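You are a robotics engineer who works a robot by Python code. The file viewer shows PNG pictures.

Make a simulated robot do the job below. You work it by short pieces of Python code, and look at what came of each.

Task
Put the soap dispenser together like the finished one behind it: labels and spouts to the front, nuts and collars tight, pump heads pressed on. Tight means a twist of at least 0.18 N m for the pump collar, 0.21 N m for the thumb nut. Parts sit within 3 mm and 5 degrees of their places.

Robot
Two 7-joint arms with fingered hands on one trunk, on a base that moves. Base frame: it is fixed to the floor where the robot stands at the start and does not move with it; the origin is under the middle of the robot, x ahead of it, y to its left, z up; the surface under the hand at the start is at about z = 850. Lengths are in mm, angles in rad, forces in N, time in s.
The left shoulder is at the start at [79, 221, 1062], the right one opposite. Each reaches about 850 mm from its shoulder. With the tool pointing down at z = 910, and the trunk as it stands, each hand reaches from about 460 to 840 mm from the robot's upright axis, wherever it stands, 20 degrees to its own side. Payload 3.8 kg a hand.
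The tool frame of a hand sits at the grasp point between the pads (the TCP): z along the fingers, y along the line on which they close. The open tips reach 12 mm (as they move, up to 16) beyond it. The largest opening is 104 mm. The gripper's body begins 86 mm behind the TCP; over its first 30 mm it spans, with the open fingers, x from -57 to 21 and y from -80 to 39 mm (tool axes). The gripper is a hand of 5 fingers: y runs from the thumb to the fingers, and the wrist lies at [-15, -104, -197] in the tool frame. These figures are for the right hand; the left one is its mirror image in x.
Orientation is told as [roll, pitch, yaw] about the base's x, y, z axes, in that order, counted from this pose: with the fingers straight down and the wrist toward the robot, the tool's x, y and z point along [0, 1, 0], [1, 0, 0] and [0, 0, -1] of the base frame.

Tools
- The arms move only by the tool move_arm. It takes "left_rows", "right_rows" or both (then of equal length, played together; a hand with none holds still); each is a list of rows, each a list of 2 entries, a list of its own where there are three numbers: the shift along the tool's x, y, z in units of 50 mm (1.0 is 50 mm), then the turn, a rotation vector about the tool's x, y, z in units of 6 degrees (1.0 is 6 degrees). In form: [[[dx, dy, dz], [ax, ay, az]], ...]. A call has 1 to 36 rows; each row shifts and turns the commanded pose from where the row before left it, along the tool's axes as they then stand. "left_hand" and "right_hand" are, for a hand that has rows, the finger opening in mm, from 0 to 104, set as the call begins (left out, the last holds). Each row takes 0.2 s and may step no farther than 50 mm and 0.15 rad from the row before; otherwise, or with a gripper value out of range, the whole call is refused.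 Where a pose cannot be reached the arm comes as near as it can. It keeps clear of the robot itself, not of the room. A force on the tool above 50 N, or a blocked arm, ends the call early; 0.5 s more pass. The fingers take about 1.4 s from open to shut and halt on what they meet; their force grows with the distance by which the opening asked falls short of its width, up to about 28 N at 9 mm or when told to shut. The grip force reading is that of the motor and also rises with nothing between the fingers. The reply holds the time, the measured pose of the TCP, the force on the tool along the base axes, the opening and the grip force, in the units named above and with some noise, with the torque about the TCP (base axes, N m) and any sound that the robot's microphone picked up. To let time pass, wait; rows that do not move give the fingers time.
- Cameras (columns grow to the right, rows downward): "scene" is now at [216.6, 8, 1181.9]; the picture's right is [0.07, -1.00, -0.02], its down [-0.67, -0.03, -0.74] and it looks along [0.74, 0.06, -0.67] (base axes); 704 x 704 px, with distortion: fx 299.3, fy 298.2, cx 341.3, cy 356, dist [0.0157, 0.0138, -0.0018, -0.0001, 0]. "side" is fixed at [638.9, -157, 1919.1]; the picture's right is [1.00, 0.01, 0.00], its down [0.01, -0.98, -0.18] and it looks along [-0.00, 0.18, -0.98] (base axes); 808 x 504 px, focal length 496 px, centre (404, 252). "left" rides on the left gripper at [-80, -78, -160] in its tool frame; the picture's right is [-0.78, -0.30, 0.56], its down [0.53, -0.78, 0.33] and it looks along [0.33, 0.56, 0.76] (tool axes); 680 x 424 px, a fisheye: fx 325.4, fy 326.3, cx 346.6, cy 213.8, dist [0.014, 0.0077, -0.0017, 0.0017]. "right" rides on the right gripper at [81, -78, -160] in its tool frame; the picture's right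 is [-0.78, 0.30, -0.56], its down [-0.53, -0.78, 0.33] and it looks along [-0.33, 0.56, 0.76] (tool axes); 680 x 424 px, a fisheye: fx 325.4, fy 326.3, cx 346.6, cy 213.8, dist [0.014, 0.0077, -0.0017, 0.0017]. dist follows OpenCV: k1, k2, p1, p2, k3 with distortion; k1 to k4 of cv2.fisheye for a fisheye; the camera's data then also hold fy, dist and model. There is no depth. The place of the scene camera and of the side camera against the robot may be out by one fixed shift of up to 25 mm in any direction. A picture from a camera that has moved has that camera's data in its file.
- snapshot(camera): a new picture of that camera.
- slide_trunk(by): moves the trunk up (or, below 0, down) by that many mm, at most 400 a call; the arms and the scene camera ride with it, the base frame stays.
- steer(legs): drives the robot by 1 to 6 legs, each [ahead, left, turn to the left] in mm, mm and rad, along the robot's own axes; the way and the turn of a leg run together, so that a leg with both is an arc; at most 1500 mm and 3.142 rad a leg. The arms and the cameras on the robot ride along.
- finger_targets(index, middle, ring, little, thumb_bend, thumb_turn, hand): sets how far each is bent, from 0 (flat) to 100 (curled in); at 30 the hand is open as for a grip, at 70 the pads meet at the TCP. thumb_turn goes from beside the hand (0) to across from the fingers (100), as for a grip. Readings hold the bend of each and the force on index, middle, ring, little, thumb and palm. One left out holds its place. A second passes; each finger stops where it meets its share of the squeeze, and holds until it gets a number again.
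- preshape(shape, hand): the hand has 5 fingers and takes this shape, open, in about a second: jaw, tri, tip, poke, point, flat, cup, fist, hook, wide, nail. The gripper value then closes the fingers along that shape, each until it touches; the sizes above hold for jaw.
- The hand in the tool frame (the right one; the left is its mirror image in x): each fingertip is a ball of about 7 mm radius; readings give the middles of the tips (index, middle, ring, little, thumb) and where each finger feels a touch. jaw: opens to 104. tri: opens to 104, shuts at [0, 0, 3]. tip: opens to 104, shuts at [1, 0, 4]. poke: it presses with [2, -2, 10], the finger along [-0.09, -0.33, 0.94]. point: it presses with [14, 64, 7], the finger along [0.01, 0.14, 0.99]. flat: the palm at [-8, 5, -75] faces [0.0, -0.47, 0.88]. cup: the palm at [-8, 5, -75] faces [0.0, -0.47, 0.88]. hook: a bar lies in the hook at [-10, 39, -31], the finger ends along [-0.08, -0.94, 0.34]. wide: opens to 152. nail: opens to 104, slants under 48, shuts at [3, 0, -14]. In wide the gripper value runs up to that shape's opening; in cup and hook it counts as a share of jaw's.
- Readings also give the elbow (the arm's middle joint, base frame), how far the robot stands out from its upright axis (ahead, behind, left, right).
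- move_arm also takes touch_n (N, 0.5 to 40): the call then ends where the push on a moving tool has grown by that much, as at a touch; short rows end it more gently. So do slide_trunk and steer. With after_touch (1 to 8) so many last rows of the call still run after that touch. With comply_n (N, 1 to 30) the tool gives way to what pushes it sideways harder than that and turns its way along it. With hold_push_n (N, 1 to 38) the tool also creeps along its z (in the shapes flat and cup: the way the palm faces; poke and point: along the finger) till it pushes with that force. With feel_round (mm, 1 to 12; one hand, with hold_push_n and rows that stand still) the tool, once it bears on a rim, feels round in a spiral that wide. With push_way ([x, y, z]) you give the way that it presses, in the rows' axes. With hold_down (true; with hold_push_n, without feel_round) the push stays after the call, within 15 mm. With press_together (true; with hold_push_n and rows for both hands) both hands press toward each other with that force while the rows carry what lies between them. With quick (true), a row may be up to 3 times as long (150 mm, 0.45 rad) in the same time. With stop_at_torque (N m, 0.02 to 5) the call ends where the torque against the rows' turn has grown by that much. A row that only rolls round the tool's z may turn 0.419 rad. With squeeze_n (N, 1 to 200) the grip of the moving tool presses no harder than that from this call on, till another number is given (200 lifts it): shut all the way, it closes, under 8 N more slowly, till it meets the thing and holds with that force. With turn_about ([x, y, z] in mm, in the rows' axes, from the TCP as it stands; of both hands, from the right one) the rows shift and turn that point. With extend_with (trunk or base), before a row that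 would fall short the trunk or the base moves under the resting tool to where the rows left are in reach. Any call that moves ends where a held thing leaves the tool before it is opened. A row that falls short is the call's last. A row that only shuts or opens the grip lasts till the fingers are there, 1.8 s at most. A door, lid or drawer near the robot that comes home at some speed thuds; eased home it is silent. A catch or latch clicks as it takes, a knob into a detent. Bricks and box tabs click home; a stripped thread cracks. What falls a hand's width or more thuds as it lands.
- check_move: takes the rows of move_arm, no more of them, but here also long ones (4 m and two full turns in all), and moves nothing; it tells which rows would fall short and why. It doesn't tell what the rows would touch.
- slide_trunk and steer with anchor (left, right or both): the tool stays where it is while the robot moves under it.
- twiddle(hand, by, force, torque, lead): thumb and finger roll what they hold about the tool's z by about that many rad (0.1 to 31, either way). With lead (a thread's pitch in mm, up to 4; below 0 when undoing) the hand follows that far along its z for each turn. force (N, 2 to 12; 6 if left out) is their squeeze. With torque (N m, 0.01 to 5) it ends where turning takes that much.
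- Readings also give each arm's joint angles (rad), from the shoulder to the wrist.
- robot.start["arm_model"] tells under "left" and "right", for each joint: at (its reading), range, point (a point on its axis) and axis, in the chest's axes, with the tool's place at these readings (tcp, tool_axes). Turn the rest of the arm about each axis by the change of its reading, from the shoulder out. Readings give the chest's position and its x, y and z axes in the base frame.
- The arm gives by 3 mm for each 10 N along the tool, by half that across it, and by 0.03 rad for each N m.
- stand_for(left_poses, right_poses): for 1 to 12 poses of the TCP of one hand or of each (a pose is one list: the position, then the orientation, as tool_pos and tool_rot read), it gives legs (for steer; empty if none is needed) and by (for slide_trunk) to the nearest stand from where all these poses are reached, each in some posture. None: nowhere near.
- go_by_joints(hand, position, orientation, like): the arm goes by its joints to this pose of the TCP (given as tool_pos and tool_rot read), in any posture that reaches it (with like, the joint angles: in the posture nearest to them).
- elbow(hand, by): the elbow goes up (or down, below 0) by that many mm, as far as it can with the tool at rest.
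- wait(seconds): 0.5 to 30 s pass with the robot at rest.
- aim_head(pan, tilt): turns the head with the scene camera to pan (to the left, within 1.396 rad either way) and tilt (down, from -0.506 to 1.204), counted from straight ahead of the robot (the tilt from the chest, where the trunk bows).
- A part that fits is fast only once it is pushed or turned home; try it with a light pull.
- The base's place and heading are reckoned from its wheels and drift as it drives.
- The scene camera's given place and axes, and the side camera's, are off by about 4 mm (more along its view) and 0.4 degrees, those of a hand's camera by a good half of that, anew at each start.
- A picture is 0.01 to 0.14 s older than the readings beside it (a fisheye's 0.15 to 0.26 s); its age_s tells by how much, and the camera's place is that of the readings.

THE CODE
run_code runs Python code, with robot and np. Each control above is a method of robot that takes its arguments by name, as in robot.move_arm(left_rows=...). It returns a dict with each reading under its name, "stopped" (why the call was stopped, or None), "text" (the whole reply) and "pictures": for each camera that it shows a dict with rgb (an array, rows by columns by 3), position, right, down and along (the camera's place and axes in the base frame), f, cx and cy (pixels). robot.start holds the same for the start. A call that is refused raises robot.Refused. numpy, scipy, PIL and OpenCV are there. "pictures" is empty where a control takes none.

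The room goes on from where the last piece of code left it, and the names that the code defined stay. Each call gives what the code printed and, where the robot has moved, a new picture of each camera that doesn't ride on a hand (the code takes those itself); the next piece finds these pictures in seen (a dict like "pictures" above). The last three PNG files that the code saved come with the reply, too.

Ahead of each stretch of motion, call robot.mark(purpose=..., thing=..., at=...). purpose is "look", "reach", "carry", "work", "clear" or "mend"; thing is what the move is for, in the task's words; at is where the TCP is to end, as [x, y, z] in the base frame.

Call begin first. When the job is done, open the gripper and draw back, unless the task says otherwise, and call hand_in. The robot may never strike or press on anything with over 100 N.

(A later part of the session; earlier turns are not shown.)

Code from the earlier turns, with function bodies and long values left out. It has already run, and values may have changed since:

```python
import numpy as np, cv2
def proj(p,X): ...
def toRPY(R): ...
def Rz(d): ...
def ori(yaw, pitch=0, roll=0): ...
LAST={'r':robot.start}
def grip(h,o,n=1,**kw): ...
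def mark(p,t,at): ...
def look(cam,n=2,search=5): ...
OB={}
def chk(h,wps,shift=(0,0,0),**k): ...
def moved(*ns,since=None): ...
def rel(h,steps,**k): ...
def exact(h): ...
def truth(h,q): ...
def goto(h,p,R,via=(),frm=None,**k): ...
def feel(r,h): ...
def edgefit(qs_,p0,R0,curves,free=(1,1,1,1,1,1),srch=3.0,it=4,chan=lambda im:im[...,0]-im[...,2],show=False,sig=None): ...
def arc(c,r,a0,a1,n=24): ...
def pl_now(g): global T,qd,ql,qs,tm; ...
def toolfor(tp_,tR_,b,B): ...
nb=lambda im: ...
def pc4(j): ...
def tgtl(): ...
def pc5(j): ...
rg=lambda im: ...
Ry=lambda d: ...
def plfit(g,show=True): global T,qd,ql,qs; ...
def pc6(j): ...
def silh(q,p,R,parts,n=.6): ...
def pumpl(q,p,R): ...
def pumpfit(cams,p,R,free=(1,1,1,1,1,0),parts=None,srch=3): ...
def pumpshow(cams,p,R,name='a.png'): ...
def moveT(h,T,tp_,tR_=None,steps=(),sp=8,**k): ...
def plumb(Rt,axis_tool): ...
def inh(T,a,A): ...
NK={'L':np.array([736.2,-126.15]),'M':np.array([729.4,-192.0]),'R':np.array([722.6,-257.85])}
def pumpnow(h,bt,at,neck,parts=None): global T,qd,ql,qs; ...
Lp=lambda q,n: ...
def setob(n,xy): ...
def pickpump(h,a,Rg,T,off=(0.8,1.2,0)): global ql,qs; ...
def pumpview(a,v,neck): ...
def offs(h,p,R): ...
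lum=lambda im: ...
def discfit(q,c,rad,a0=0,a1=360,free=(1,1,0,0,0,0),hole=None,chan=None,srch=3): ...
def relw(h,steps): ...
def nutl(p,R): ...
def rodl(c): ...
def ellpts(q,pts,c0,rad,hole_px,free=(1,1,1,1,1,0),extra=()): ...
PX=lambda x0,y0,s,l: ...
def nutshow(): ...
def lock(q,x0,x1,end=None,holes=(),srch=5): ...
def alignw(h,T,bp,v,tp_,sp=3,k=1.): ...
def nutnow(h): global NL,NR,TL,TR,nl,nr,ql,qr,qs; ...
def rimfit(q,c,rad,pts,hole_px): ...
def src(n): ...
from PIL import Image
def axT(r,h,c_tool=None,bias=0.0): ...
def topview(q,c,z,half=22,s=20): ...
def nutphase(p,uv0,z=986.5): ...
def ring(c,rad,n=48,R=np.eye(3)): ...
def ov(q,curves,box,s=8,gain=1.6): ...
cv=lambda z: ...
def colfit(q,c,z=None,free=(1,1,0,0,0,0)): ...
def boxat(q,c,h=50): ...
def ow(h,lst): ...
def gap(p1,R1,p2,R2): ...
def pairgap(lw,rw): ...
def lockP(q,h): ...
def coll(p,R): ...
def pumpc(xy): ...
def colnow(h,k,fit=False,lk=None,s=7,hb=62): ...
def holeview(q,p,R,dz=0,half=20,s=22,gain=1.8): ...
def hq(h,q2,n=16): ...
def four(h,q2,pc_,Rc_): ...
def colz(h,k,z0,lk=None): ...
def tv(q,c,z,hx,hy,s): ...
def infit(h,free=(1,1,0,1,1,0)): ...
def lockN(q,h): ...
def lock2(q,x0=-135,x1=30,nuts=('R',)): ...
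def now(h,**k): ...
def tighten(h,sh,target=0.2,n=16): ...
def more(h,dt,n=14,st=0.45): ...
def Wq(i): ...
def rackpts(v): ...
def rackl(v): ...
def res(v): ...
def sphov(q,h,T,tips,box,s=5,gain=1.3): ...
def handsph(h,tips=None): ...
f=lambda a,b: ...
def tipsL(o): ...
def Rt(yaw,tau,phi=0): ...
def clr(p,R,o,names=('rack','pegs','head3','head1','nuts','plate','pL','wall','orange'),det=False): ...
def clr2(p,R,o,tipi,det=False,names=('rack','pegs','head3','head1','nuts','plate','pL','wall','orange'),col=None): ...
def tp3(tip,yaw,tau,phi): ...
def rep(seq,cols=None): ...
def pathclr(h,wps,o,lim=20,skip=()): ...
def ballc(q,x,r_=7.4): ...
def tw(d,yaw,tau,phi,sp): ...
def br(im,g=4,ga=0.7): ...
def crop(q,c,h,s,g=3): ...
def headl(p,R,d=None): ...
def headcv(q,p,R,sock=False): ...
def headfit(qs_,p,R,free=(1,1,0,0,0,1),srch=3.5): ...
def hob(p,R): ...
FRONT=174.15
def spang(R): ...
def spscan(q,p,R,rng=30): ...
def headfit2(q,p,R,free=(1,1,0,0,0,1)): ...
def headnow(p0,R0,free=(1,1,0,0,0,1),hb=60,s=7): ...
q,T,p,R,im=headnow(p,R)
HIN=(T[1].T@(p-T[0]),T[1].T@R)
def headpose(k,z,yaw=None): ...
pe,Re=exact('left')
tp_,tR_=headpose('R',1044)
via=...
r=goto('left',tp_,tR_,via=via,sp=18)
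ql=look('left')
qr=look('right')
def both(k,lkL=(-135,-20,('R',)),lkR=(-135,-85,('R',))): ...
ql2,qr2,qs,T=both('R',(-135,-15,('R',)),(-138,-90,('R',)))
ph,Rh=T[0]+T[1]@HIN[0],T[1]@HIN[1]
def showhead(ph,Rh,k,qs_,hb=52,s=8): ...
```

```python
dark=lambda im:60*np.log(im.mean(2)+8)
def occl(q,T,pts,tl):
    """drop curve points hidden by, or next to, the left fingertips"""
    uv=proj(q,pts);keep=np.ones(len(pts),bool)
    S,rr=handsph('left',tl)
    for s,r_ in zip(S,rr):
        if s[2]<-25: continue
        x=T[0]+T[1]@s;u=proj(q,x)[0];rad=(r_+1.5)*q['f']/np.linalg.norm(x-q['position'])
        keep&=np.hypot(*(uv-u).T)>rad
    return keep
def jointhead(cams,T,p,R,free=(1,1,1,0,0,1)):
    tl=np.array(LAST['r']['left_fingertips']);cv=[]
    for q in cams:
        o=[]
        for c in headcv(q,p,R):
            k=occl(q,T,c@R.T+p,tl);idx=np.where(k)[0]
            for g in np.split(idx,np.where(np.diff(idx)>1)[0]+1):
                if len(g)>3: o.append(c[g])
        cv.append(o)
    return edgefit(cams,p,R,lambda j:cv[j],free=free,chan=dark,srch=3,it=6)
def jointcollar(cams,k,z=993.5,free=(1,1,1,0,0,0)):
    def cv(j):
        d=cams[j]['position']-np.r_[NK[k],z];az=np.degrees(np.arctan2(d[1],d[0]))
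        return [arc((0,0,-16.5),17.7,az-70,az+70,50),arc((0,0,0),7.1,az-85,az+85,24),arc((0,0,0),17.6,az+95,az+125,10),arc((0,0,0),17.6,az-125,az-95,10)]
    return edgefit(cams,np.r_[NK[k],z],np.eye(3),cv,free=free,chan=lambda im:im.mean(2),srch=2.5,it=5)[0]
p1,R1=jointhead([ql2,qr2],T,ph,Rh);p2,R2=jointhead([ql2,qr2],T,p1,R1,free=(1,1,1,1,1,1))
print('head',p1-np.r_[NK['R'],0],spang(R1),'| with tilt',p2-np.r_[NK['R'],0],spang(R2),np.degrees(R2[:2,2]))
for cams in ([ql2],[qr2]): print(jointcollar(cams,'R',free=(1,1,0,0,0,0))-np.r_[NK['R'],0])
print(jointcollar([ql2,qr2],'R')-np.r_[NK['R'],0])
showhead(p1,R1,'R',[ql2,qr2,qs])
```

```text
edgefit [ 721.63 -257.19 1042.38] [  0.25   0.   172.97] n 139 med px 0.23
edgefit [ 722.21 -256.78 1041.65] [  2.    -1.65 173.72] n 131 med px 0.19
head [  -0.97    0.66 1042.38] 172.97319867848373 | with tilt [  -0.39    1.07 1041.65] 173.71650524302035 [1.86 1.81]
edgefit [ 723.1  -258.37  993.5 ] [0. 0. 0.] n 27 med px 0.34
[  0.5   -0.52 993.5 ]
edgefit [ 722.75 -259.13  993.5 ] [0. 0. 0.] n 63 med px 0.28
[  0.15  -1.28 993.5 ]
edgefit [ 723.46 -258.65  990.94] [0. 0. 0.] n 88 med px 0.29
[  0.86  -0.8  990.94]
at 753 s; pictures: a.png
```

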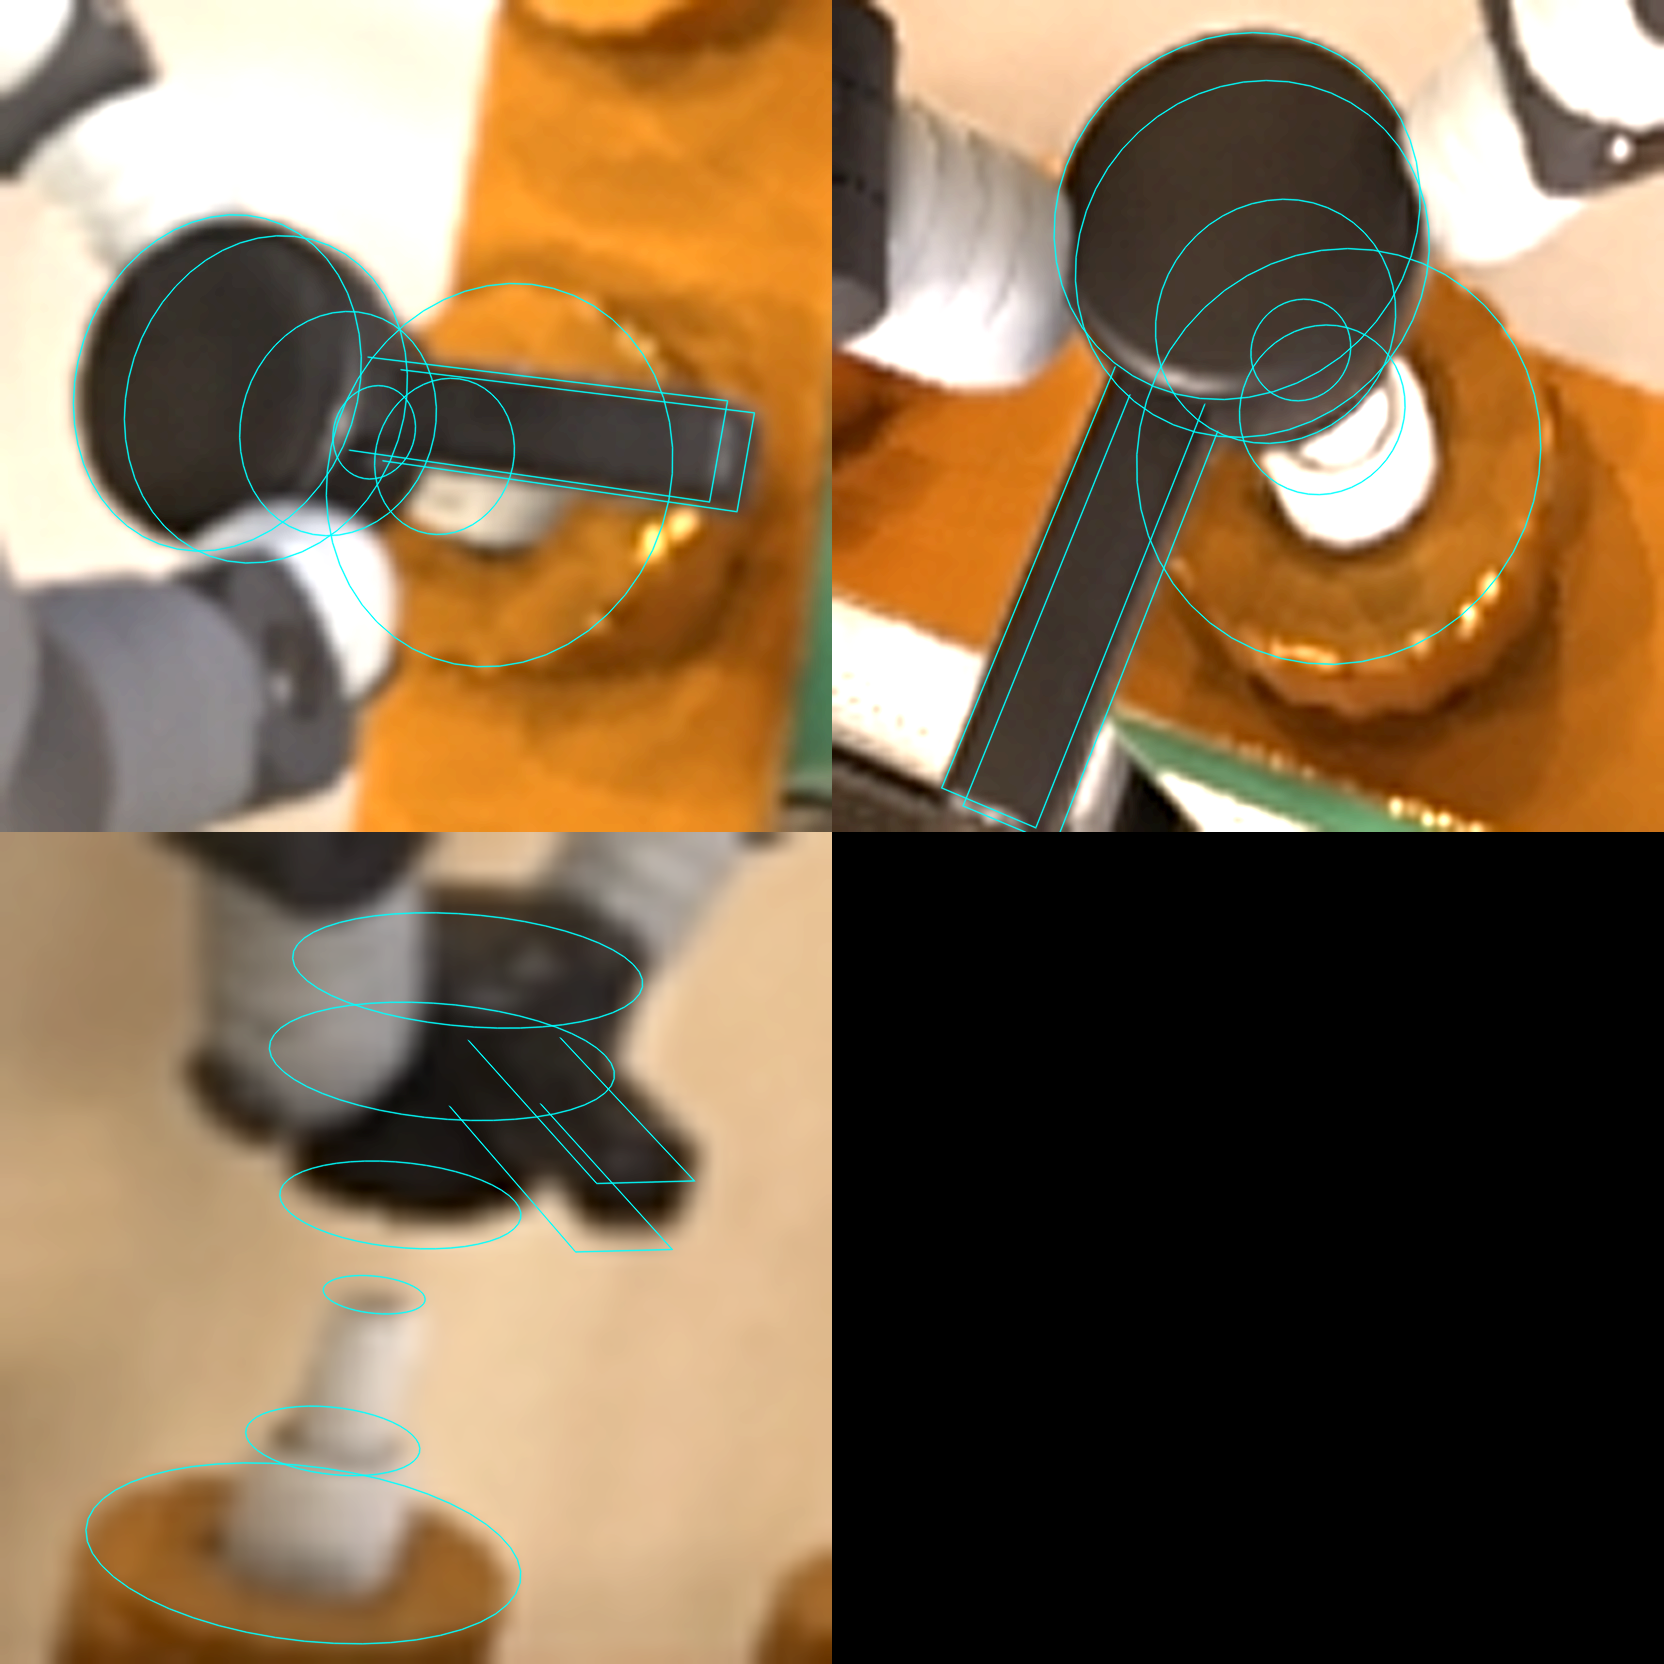

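```python
r=rel('left',[((2.0,-0.9,-5.5),0.5,3)])
ql2,qr2,qs,T=both('R',(-135,-15,('R',)),(-138,-90,('R',)))
ph,Rh=T[0]+T[1]@HIN[0],T[1]@HIN[1];print('by hand',ph-np.r_[NK['R'],0],spang(Rh))
for cams in ([ql2],[qr2]):
    p1,R1=jointhead(cams,T,ph,Rh,free=(1,1,0,0,0,1));print('head',p1-np.r_[NK['R'],0],spang(R1))
showhead(ph,Rh,'R',[ql2,qr2,qs])
```

```text
t 754.5 stopped: None
left [722.7, -260.0, 1037.7] [  0.   -0.1 -60.8] F [0.7, -0.1, 0.8] T [-0.02, -0.02, 0.01] open 22.3 grip 5.8 [5.1, 0.1, 0.1, 0.1, 5.1, 0.1]
left joints allow a turn about the tool's z of: [0.175, -1.047]
exact [ 723.22 -260.15 1037.98] [ -0.02  -0.07 -60.78] elbow [500.8, 98.4, 1150.4]
left 294 2 marks, px 1.25 nz [-0.78 -0.34 -0.58] [ 0.    0.04 -0.02]
right 295 3 marks, px 1.10 nz [1.34 0.93 0.44] [ 0.05 -0.07 -0.01]
scene 296 11 marks, px 0.57 nz [ 0.2  -0.08  0.28] [-0.01  0.04 -0.01]
edgefit [ 729.27 -193.61  972.  ] [ 0.    0.   84.15] n 90 med px 0.23
edgefit [ 729.13 -191.7   972.  ] [ 0.    0.   84.15] n 95 med px 0.22
by hand [  -0.88   -1.05 1038.16] 174.4318021881008
edgefit [ 721.73 -259.31 1038.16] [  0.1   -0.03 172.8 ] n 65 med px 0.26
head [  -0.87   -1.46 1038.16] 172.80179986641983
edgefit [ 722.9  -258.59 1038.16] [  0.1   -0.03 173.38] n 74 med px 0.1
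head [   0.3    -0.74 1038.16] 173.37908249773957
at 754 s; pictures: scene, side, a.png
```

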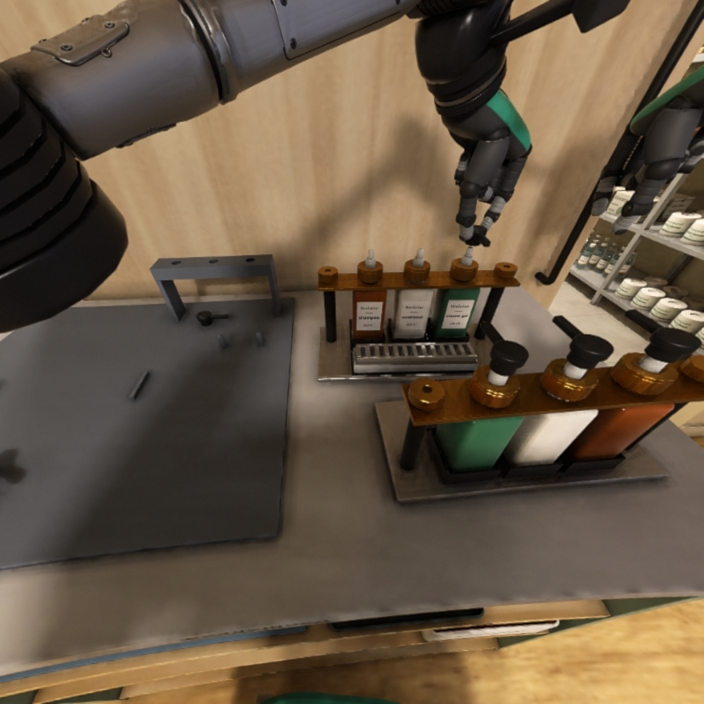

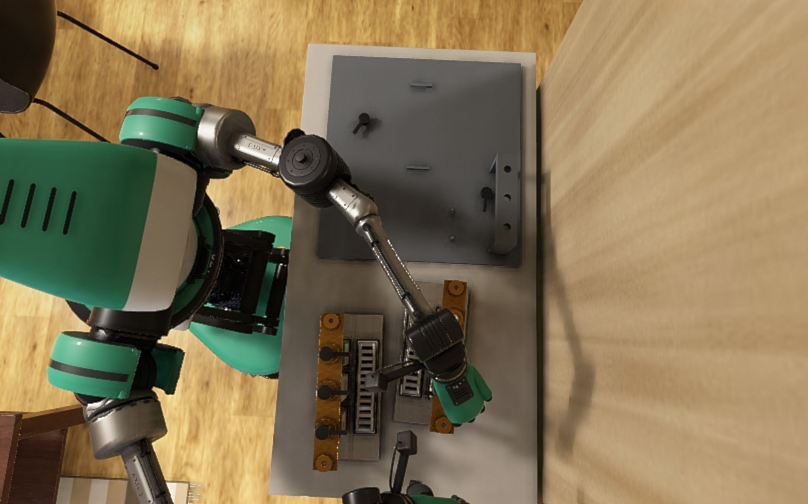

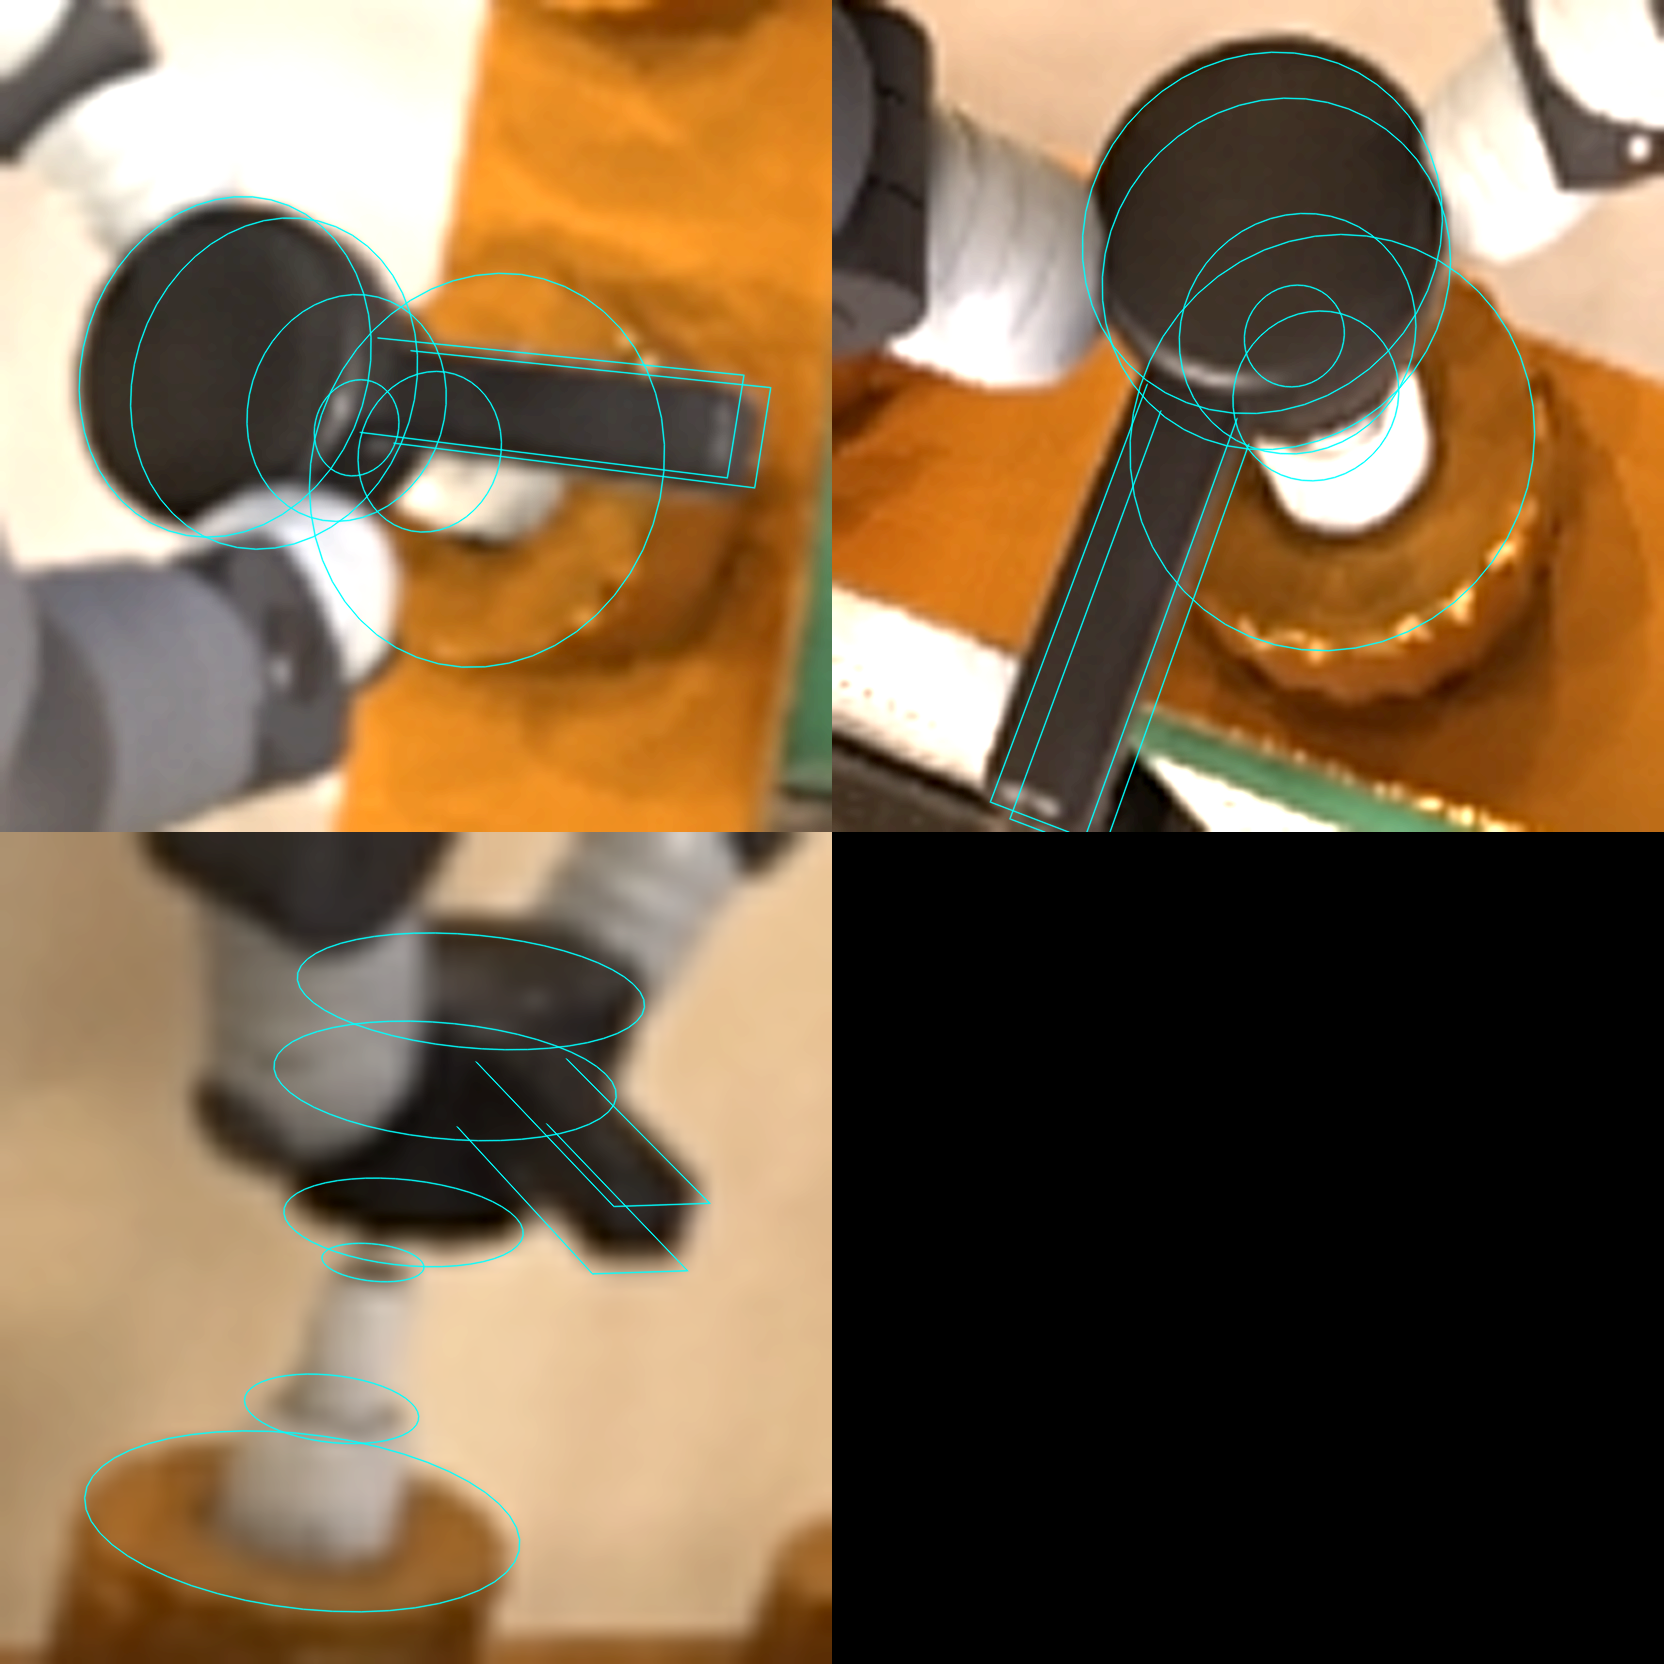

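```python
r=rel('left',[((1.5,0.4,-1.2),0.7,1.2),((1.5,0.4,-15),0.7,1.6)],touch_n=3);feel(r,'left')
ql2,qr2,qs,T=both('R',(-135,-15,('R',)),(-138,-90,('R',)))
ph,Rh=T[0]+T[1]@HIN[0],T[1]@HIN[1];print('by hand',ph-np.r_[NK['R'],0],spang(Rh))
for cams in ([ql2],[qr2]):
    p1,R1=jointhead(cams,T,ph,Rh,free=(1,1,0,0,0,1));print('head',p1-np.r_[NK['R'],0],spang(R1))
showhead(ph,Rh,'R',[ql2,qr2,qs])
```

```text
t 757.0 stopped: stopped in row 10 (left hand): the force on the tool changed by as much as was asked; the commanded pose now lies on the row's line, as far along as the tool got
left [722.9, -259.1, 1028.3] [ -0.1   0.1 -59.8] F [0.2, -0.4, 0.0] T [-0.02, -0.03, -0.01] open 22.4 grip 5.8 [5.3, 0.0, 0.1, 0.0, 5.5, 0.0]
left joints allow a turn about the tool's z of: [0.349, -1.047] | stopped in row 10 (left hand): the force on the tool changed by as much as was asked; the commanded pose now lies on the row's line, as far along as the tool got
exact [ 723.73 -258.47 1028.17] [ -0.1    0.05 -59.8 ] elbow [504.1, 100.6, 1153.7]
[0.3, 16.1, 3.5] [8.9, -2.6, -59.1] [-0.4, -19.1, 1.7] ['left_touch: [[-0.1, 12.9, 3.9], -, -, -, [-1.0, -13.0, 1.8]]']
left 297 2 marks, px 0.71 nz [-1.32 -1.07  0.  ] [-0.06  0.06 -0.  ]
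right 298 3 marks, px 1.20 nz [0.66 0.63 0.55] [ 0.03 -0.03 -0.01]
scene 299 10 marks, px 0.58 nz [-0.52  0.32  0.41] [ 0.    0.03 -0.06]
edgefit [ 729.41 -193.12  972.  ] [ 0.    0.   84.15] n 94 med px 0.24
edgefit [ 729.71 -192.12  972.  ] [ 0.    0.   84.15] n 95 med px 0.14
by hand [  -0.82    0.02 1028.5 ] 175.43463887266293
edgefit [ 722.03 -258.42 1028.5 ] [  0.17  -0.17 174.11] n 64 med px 0.31
head [  -0.57   -0.57 1028.5 ] 174.10806580944075
edgefit [ 723.15 -258.66 1028.5 ] [  0.17  -0.17 173.74] n 72 med px 0.11
head [   0.55   -0.81 1028.5 ] 173.7404765882448
at 757 s; pictures: scene, side, a.png
```

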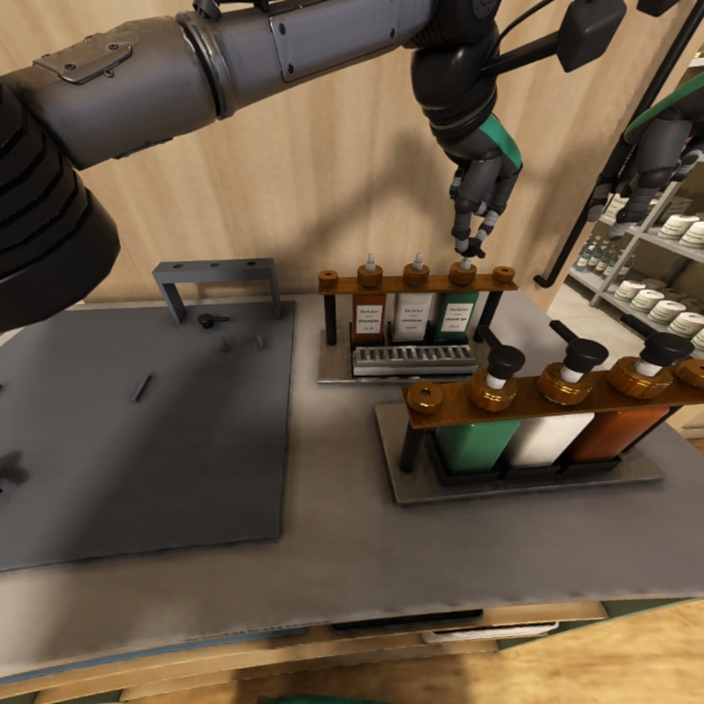

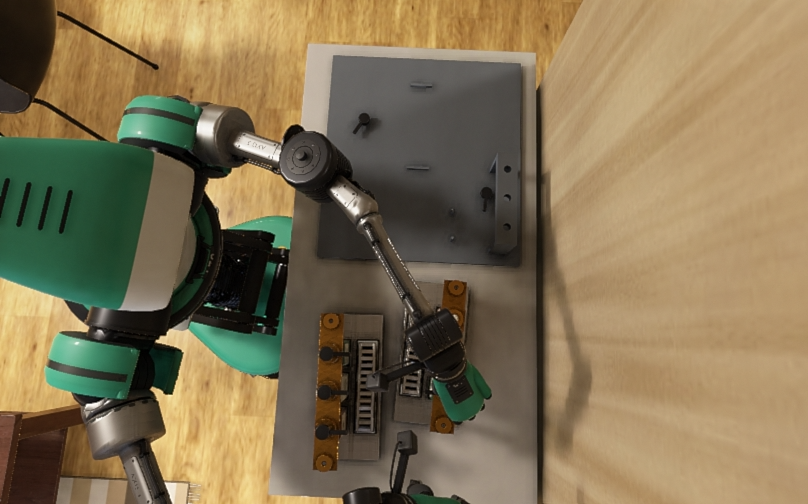

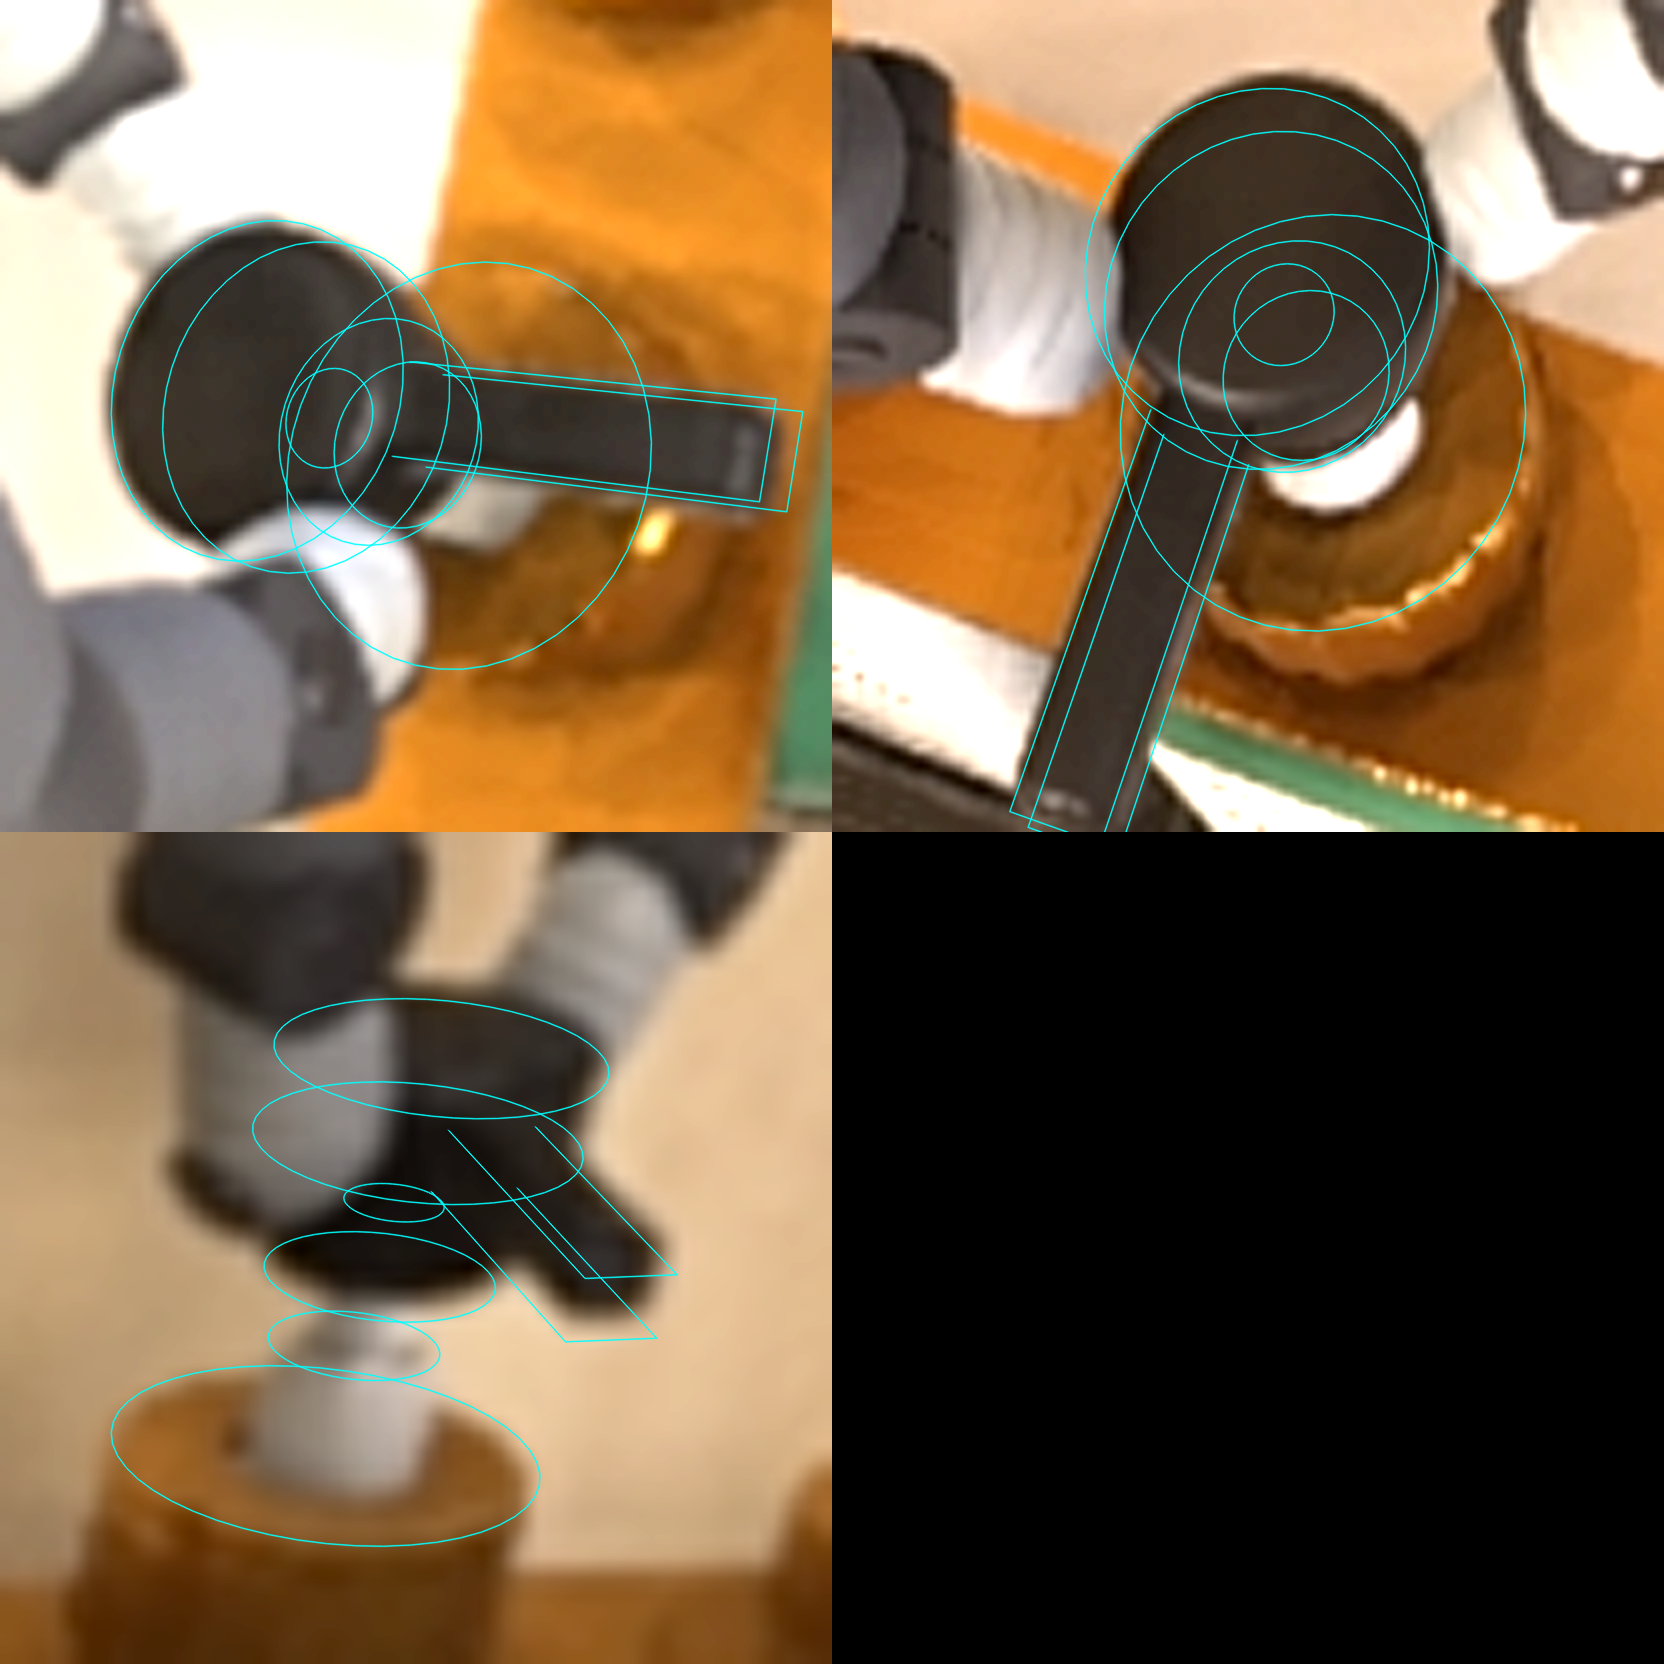

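```python
mark('work','pump head',[*NK['R'],1024])
r=grip('left',0,n=2,squeeze_n=18);feel(r,'left')
r=rel('left',[((0,0,-13),0,1.3)],touch_n=13);feel(r,'left');print([l for l in r['text'].split('\n') if 'sound' in l or 'hear' in l or 'click' in l])
ql2,qr2,qs,T=both('R',(-135,-15,('R',)),(-138,-90,('R',)))
ph,Rh=T[0]+T[1]@HIN[0],T[1]@HIN[1];print('by hand',ph-np.r_[NK['R'],0],spang(Rh))
showhead(np.r_[NK['R'],1025],Rz(FRONT),'R',[ql2,qr2,qs])
```

```text
t 757.9 stopped: None
left [722.8, -258.9, 1028.5] [ -0.1   0.1 -59.8] F [0.4, 0.9, -0.3] T [0.02, -0.02, -0.01] open 20.6 grip 17.8 [16.4, 0.0, 0.0, 0.1, 16.7, 0.0]
left joints allow a turn about the tool's z of: [0.349, -1.047]
[0.8, 15.4, 3.3] [9.6, -3.4, -58.1] [0.1, -16.8, 2.4] ['left_touch: [[-0.3, 12.4, 3.1], -, -, -, [0.0, -13.1, 3.9]]']
t 760.4 stopped: None
left [722.8, -259.1, 1020.6] [ -0.1  -0.4 -59.8] F [1.0, 0.0, 11.6] T [-0.02, 0.01, 0.0] open 20.6 grip 18.3 [18.2, 0.0, 0.0, 0.1, 17.8, 0.0]
left joints allow a turn about the tool's z of: [0.349, -1.047] | heard: snap
exact [ 723.31 -258.95 1020.99] [ -0.09  -0.42 -59.78] elbow [501.5, 102.3, 1149.6]
[0.8, 15.4, 3.3] [10.1, -3.5, -59.0] [0.1, -16.8, 2.4] ['left_touch: [[-0.6, 13.6, 4.2], -, -, -, [0.4, -13.5, 3.4]]']
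['heard: snap']
left 300 2 marks, px 0.44 nz [-0.92 -0.42 -0.32] [-0.02  0.04  0.01]
right 301 3 marks, px 1.09 nz [ 0.59 -0.19  0.58] [-0.02 -0.02 -0.  ]
scene 302 10 marks, px 0.44 nz [-0.55 -0.36 -0.1 ] [ 0.01 -0.   -0.01]
edgefit [ 729.13 -193.34  972.  ] [ 0.    0.   84.15] n 90 med px 0.25
edgefit [ 729.5  -191.82  972.  ] [ 0.    0.   84.15] n 95 med px 0.16
by hand [  -0.83    0.07 1021.53] 175.48775700155514
at 760 s; pictures: scene, side, a.png
```

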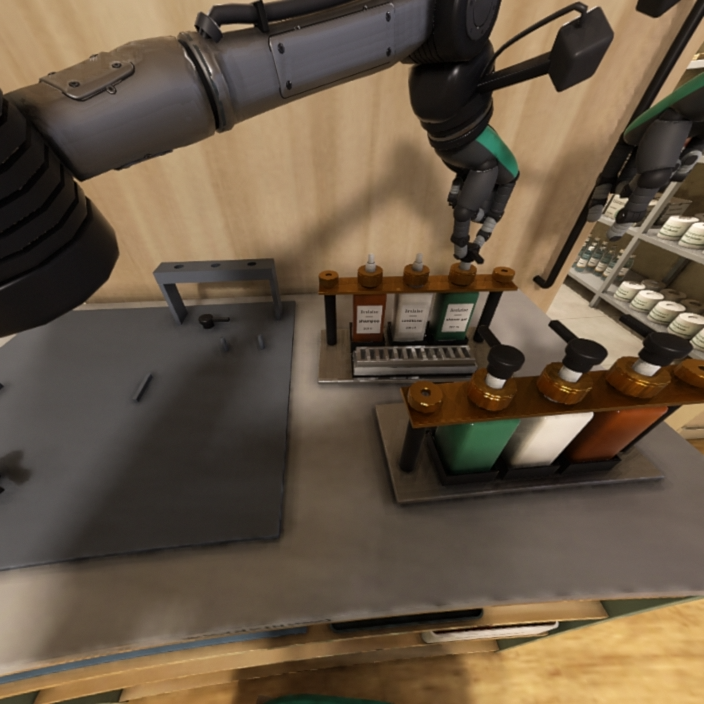

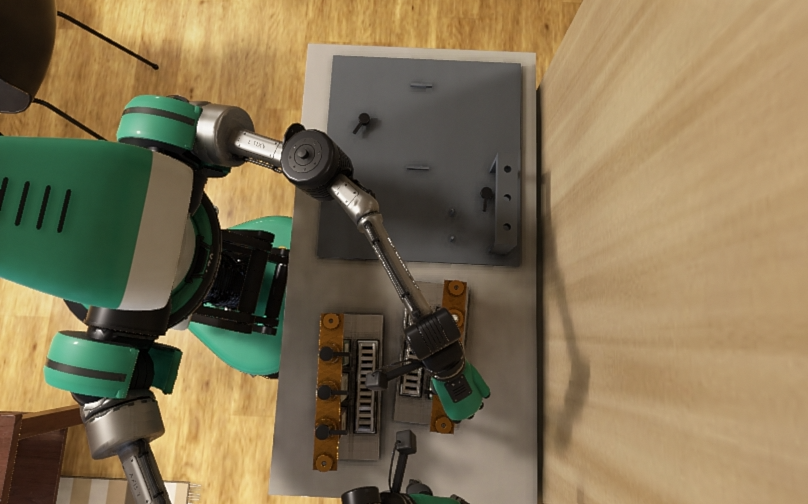

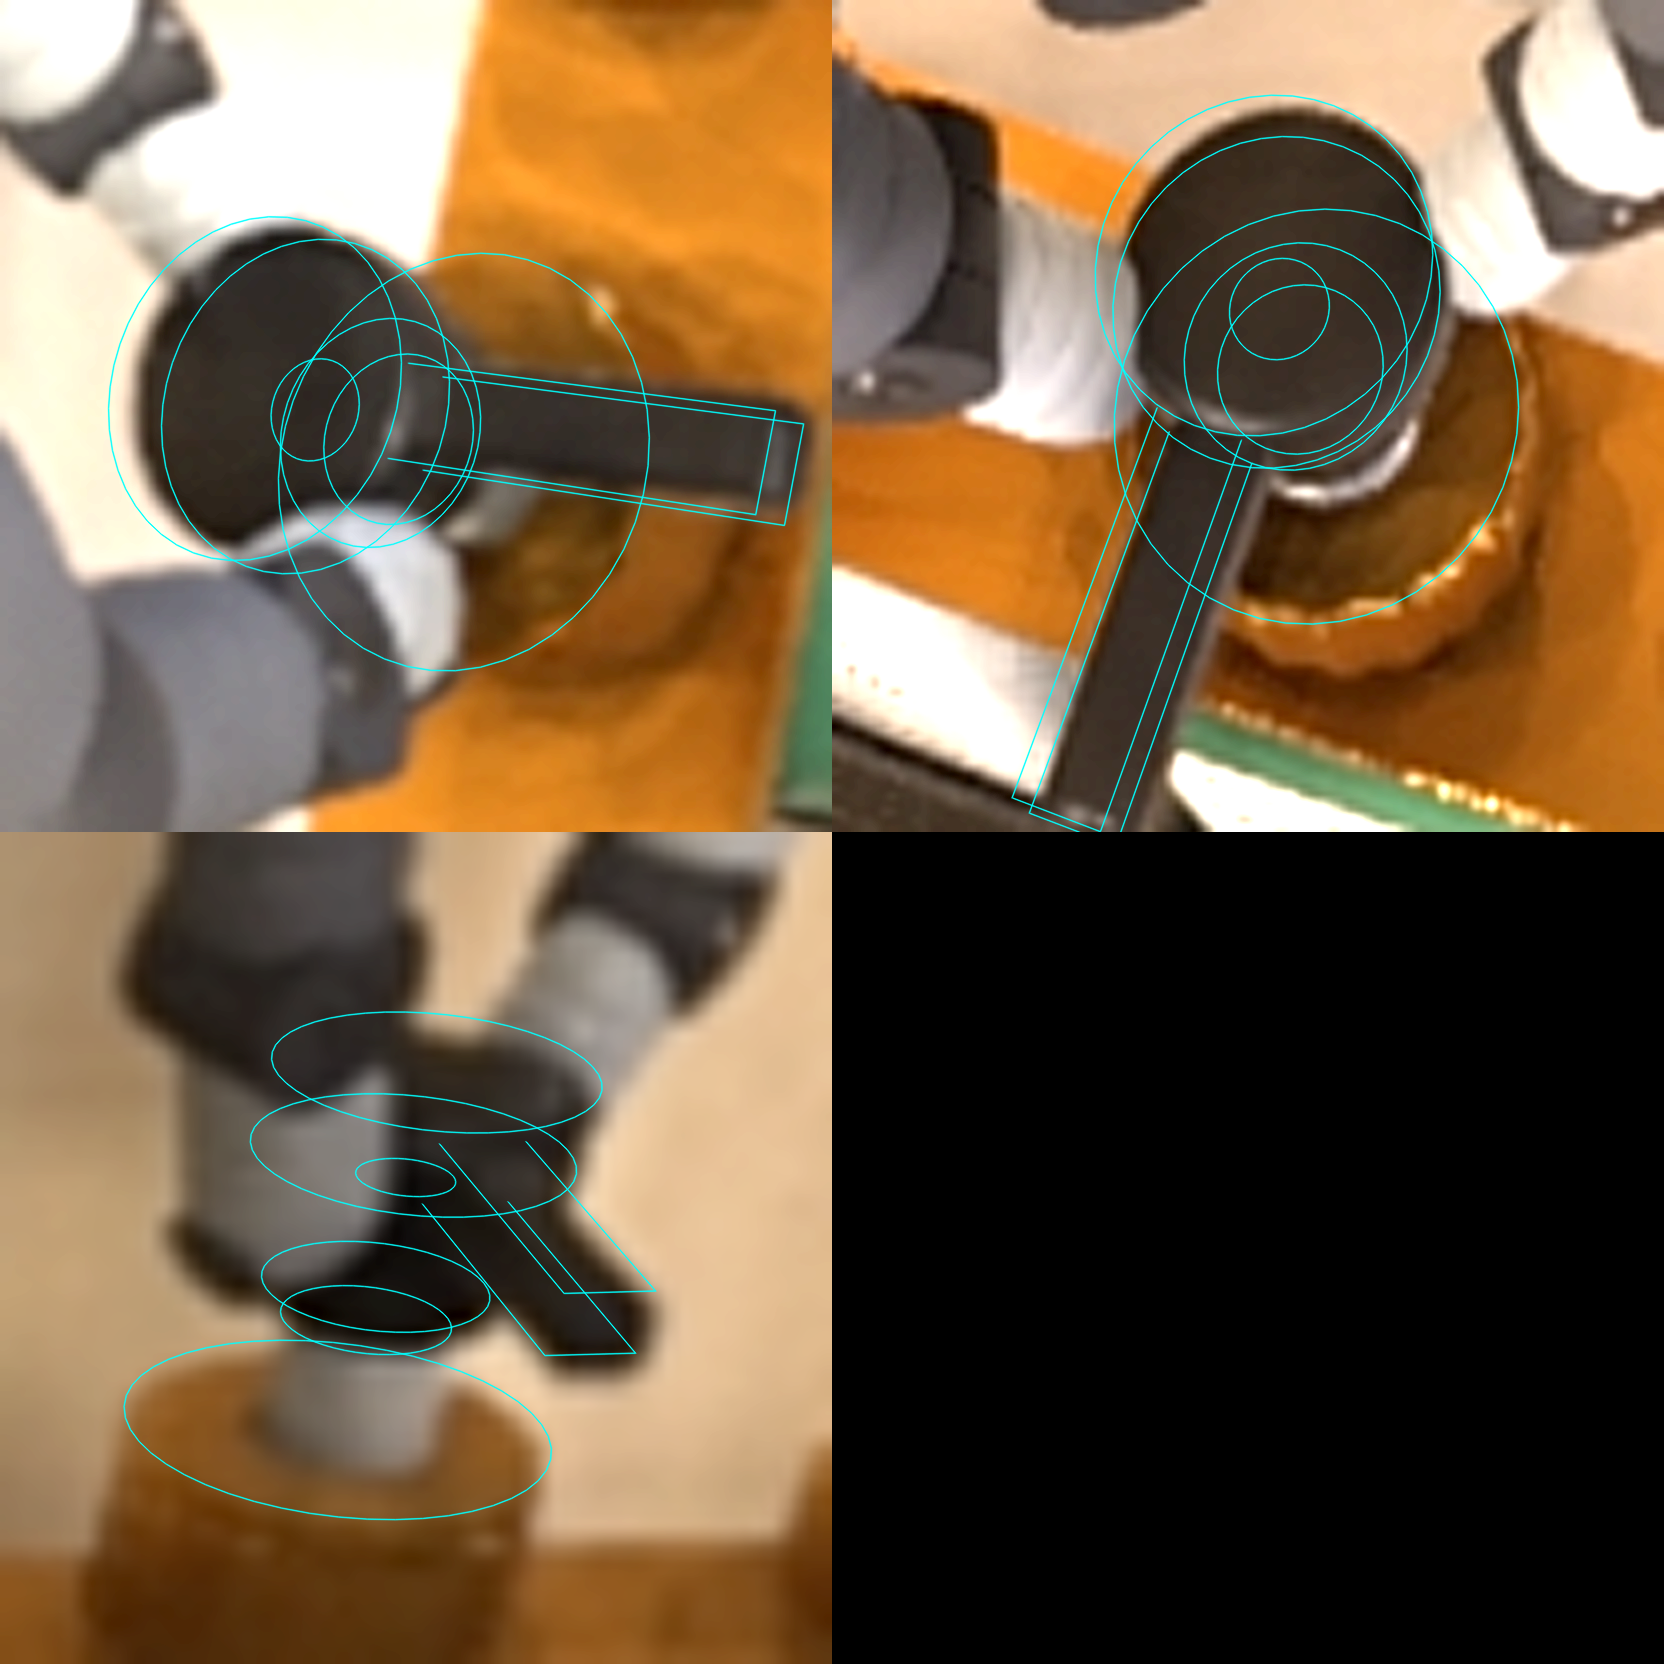

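```python
r=rel('left',[((0,0,7.5),0,1.5)],touch_n=13.5);feel(r,'left')
ql2,qr2,qs,T=both('R',(-135,-15,('R',)),(-138,-90,('R',)))
for cams in ([ql2],[qr2]):
    p1,R1=jointhead(cams,T,np.r_[NK['R'],1022.5],Rz(175),free=(1,1,0,0,0,1));print('head',p1-np.r_[NK['R'],0],spang(R1))
showhead(np.r_[NK['R'],1022.5],Rz(FRONT),'R',[ql2,qr2,qs])
```

```text
t 762.0 stopped: None
left [723.5, -258.8, 1022.2] [ -0.1   0.1 -59.9] F [-0.2, -0.9, -1.0] T [-0.01, -0.01, -0.01] open 20.1 grip 17.9 [16.5, 0.0, 0.0, 0.1, 16.7, 0.0]
left joints allow a turn about the tool's z of: [0.349, -1.047]
exact [ 723.4  -259.17 1022.18] [ -0.13   0.04 -59.82] elbow [500.6, 105.7, 1151.0]
[0.8, 15.4, 3.3] [10.1, -3.5, -59.0] [0.1, -16.8, 2.4] ['left_touch: [[0.3, 12.0, 4.4], -, -, -, [0.6, -13.3, 2.5]]']
left 303 2 marks, px 0.42 nz [-0.93 -0.55 -0.41] [-0.01  0.04 -0.03]
right 304 4 marks, px 1.55 nz [0.56 0.7  0.79] [ 0.03 -0.03  0.01]
scene 305 10 marks, px 0.48 nz [-0.24  0.31  0.17] [ 0.    0.03 -0.06]
edgefit [ 728.46 -192.92  972.  ] [ 0.    0.   84.15] n 92 med px 0.23
edgefit [ 729.52 -191.63  972.  ] [ 0.    0.   84.15] n 95 med px 0.13
edgefit [ 721.93 -259.76 1022.5 ] [  0.     0.   174.15] n 66 med px 0.32
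head [  -0.67   -1.91 1022.5 ] 174.14504242288703
edgefit [ 722.93 -259.38 1022.5 ] [  0.     0.   174.53] n 71 med px 0.1
head [   0.33   -1.53 1022.5 ] 174.531266292449
at 762 s; pictures: scene, side, a.png
```

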